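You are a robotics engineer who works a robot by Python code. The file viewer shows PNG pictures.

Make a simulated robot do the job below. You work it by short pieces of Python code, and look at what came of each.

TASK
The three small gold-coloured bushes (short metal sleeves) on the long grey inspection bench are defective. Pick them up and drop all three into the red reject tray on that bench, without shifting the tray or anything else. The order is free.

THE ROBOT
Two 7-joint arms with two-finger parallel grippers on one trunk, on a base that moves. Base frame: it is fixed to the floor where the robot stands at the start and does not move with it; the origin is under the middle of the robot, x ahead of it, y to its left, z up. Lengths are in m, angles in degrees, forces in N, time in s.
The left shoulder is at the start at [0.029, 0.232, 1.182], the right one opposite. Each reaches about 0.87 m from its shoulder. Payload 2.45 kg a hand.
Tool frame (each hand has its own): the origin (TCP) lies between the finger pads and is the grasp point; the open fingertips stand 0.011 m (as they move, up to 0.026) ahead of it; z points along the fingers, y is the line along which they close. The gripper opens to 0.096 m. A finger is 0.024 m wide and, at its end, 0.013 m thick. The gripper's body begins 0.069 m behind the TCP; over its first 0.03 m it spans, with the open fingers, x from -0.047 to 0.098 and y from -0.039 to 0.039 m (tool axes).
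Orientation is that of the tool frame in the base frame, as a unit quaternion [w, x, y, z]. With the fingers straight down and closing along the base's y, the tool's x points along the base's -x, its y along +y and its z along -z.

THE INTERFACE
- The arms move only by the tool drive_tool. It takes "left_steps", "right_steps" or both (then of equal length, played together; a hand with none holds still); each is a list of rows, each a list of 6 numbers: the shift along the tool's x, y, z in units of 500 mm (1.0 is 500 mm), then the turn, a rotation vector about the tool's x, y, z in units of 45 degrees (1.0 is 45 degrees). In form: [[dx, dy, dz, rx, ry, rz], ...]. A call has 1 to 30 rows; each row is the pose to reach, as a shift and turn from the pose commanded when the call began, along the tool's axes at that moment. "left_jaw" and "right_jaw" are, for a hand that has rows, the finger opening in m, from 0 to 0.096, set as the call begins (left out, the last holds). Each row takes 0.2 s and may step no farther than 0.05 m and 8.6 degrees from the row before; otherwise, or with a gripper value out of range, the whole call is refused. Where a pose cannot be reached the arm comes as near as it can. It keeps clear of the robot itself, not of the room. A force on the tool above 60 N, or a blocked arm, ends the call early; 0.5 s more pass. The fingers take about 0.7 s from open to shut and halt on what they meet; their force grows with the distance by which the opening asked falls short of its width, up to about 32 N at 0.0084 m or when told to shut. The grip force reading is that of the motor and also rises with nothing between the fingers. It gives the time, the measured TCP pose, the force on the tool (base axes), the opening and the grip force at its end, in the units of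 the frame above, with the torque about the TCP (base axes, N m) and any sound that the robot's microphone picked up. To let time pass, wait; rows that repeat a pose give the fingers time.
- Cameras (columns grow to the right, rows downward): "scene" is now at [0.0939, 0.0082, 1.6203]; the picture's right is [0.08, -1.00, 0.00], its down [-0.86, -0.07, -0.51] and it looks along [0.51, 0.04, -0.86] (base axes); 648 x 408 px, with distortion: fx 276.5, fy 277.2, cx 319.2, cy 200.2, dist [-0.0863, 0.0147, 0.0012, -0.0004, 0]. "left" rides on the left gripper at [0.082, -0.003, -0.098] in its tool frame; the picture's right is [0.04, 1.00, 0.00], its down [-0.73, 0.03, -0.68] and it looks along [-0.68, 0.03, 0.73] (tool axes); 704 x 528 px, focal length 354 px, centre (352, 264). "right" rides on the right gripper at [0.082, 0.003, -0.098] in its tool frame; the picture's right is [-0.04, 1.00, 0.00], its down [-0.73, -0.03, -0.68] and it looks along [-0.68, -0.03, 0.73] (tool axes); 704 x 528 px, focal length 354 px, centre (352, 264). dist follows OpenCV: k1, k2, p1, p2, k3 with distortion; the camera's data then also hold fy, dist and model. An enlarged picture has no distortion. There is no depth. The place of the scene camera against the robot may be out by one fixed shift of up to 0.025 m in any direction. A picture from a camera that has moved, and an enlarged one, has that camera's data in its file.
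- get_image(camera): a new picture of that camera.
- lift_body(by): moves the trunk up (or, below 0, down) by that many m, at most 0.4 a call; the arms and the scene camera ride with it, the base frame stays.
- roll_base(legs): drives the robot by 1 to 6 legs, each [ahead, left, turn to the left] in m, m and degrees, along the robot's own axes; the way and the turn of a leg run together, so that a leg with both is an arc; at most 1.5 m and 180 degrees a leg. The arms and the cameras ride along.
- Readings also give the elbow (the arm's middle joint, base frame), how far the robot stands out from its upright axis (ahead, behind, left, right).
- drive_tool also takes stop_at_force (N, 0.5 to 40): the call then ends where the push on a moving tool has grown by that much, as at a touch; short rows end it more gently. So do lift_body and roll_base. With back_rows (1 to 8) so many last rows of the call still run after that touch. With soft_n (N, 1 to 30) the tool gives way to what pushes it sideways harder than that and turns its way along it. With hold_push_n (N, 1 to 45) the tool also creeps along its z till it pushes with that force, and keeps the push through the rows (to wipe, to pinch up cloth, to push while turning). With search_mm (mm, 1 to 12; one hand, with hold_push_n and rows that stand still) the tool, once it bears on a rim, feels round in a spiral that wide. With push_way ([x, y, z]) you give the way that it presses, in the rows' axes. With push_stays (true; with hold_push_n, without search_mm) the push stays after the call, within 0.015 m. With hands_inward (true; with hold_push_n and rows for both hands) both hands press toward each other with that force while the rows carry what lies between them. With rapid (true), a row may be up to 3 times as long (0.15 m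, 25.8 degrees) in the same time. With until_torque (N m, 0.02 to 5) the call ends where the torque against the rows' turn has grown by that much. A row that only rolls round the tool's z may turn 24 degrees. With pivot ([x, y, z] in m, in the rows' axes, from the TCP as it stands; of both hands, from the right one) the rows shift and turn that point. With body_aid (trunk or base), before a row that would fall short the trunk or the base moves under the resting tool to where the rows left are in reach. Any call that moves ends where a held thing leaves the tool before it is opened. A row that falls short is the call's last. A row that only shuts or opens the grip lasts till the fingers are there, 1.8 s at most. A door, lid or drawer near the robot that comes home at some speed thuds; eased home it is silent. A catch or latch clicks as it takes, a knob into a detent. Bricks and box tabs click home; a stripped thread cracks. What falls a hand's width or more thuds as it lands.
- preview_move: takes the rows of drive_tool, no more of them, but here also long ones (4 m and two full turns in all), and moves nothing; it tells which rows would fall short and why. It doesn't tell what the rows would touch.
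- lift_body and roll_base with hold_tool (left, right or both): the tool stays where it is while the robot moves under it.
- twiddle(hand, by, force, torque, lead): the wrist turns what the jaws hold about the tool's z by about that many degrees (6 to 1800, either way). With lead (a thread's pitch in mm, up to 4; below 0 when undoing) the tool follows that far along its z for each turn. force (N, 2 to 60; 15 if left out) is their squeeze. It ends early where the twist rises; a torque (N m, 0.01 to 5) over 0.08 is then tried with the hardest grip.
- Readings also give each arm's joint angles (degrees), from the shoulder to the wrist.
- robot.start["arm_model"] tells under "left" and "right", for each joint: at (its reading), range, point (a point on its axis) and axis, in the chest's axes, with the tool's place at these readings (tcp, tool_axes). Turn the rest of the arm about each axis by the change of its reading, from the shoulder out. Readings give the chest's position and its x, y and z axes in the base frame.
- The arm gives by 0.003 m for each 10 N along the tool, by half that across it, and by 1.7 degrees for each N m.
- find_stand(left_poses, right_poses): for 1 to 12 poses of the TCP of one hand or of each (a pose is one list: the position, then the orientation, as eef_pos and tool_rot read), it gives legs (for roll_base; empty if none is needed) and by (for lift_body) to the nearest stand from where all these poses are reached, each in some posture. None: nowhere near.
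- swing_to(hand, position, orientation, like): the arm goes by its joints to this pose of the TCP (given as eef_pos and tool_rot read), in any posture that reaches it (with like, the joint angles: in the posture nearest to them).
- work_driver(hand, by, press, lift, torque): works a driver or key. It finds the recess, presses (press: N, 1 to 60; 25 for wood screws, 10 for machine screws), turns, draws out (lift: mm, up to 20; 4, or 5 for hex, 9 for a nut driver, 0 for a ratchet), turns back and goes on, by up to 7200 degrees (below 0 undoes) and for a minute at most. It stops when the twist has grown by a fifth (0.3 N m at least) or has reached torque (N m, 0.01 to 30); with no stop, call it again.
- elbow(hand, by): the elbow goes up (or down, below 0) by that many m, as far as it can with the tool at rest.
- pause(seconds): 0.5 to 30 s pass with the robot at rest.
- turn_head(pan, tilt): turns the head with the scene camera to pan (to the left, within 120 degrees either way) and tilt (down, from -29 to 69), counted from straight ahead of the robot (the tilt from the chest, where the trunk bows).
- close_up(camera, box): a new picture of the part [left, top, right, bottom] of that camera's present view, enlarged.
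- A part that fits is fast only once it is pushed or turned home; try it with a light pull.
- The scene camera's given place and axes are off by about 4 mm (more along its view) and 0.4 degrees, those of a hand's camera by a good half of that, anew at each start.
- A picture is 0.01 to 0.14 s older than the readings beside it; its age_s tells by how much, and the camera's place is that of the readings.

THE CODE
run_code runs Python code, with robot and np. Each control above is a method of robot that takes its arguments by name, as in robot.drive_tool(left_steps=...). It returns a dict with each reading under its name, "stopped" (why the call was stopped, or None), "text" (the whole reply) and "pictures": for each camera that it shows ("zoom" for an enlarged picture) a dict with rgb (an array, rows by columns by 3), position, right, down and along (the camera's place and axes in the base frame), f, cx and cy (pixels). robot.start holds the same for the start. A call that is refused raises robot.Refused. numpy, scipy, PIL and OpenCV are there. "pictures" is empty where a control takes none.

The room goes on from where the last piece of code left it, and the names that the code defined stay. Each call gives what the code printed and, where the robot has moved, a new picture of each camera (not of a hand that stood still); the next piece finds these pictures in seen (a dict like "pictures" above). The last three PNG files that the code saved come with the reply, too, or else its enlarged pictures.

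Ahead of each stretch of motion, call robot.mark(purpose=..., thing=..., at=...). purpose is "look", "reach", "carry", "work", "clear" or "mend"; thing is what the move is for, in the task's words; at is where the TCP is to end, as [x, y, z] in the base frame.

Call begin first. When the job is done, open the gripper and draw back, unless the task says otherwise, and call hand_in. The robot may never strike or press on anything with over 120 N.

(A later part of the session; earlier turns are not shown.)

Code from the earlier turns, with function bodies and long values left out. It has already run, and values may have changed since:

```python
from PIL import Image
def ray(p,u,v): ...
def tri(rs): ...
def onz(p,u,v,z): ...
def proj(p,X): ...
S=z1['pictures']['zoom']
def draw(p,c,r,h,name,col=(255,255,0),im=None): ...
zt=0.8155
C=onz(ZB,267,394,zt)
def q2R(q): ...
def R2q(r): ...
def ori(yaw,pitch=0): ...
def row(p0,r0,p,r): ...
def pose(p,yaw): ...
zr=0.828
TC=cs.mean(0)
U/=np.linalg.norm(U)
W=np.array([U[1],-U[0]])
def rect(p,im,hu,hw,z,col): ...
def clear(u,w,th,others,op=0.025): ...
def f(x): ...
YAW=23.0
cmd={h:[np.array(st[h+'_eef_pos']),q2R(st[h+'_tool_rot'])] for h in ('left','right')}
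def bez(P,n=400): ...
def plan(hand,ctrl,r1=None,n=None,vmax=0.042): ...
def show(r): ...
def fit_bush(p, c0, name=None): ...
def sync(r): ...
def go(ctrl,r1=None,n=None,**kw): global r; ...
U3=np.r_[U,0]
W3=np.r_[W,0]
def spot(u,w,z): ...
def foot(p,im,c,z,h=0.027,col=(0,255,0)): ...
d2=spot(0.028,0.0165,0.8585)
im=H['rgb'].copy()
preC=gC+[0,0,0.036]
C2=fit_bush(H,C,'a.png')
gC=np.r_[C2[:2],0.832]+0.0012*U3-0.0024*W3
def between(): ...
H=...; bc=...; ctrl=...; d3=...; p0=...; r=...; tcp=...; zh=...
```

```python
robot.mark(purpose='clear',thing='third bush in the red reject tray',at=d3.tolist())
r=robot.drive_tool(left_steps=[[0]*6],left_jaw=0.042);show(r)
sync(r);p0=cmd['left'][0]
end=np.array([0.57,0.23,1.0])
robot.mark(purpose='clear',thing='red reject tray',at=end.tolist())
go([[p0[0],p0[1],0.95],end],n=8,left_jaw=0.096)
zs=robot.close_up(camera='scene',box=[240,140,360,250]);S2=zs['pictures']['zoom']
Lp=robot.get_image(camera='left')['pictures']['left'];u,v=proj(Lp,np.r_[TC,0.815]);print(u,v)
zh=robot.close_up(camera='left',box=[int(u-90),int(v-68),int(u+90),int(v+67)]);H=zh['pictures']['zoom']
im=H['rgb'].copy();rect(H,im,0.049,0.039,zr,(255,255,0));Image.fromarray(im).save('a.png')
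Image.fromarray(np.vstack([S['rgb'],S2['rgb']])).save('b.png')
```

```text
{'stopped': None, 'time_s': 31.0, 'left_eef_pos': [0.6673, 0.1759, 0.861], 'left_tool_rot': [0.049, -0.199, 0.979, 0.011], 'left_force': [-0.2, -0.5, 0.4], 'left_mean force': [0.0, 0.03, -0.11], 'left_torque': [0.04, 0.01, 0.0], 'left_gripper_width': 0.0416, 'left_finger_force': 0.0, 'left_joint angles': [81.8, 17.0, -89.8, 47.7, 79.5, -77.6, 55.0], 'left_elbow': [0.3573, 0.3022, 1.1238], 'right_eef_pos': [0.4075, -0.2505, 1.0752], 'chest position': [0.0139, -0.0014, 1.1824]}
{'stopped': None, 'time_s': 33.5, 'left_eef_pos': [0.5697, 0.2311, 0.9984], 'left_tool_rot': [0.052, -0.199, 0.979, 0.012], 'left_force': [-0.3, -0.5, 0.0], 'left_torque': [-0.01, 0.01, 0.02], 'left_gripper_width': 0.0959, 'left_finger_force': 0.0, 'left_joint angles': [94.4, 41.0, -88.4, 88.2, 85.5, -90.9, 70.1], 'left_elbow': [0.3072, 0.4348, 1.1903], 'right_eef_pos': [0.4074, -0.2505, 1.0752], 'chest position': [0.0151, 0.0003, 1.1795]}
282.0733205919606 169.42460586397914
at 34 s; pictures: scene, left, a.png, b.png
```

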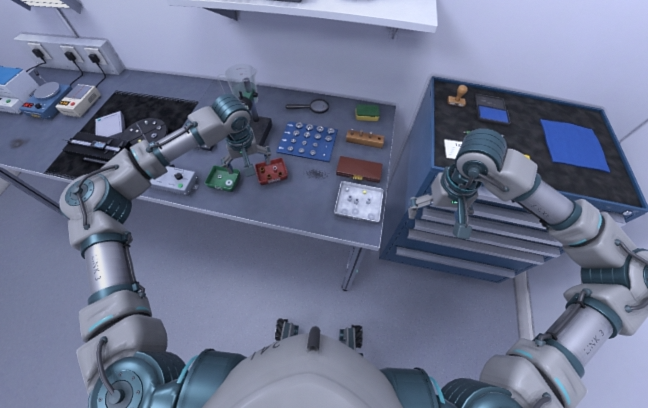

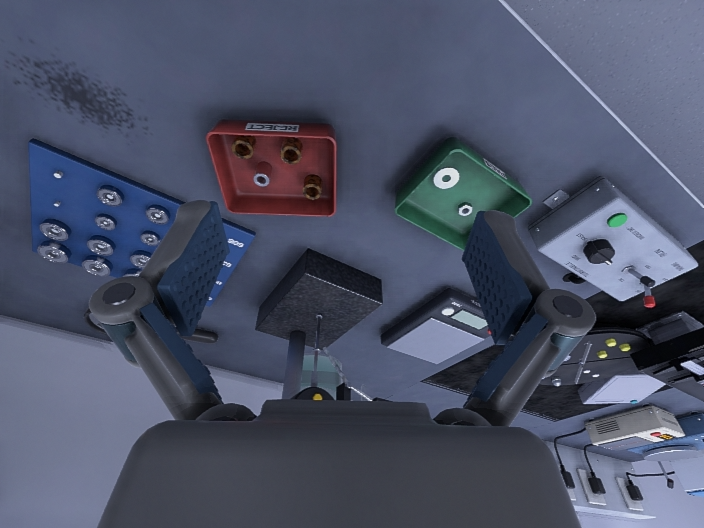

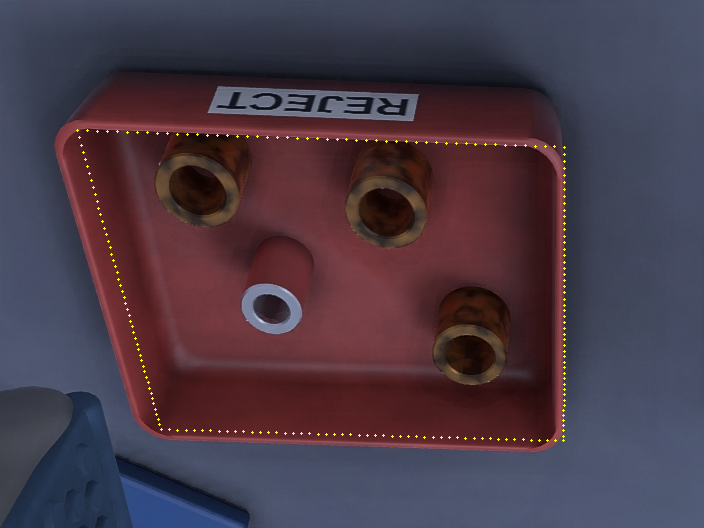

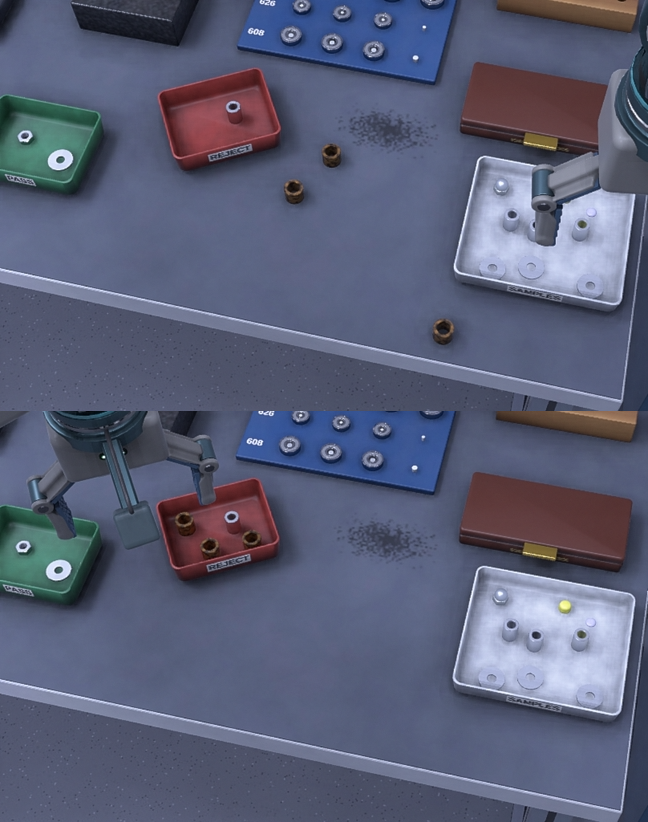

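Request:
hand_in()

```text
Handed in.
```

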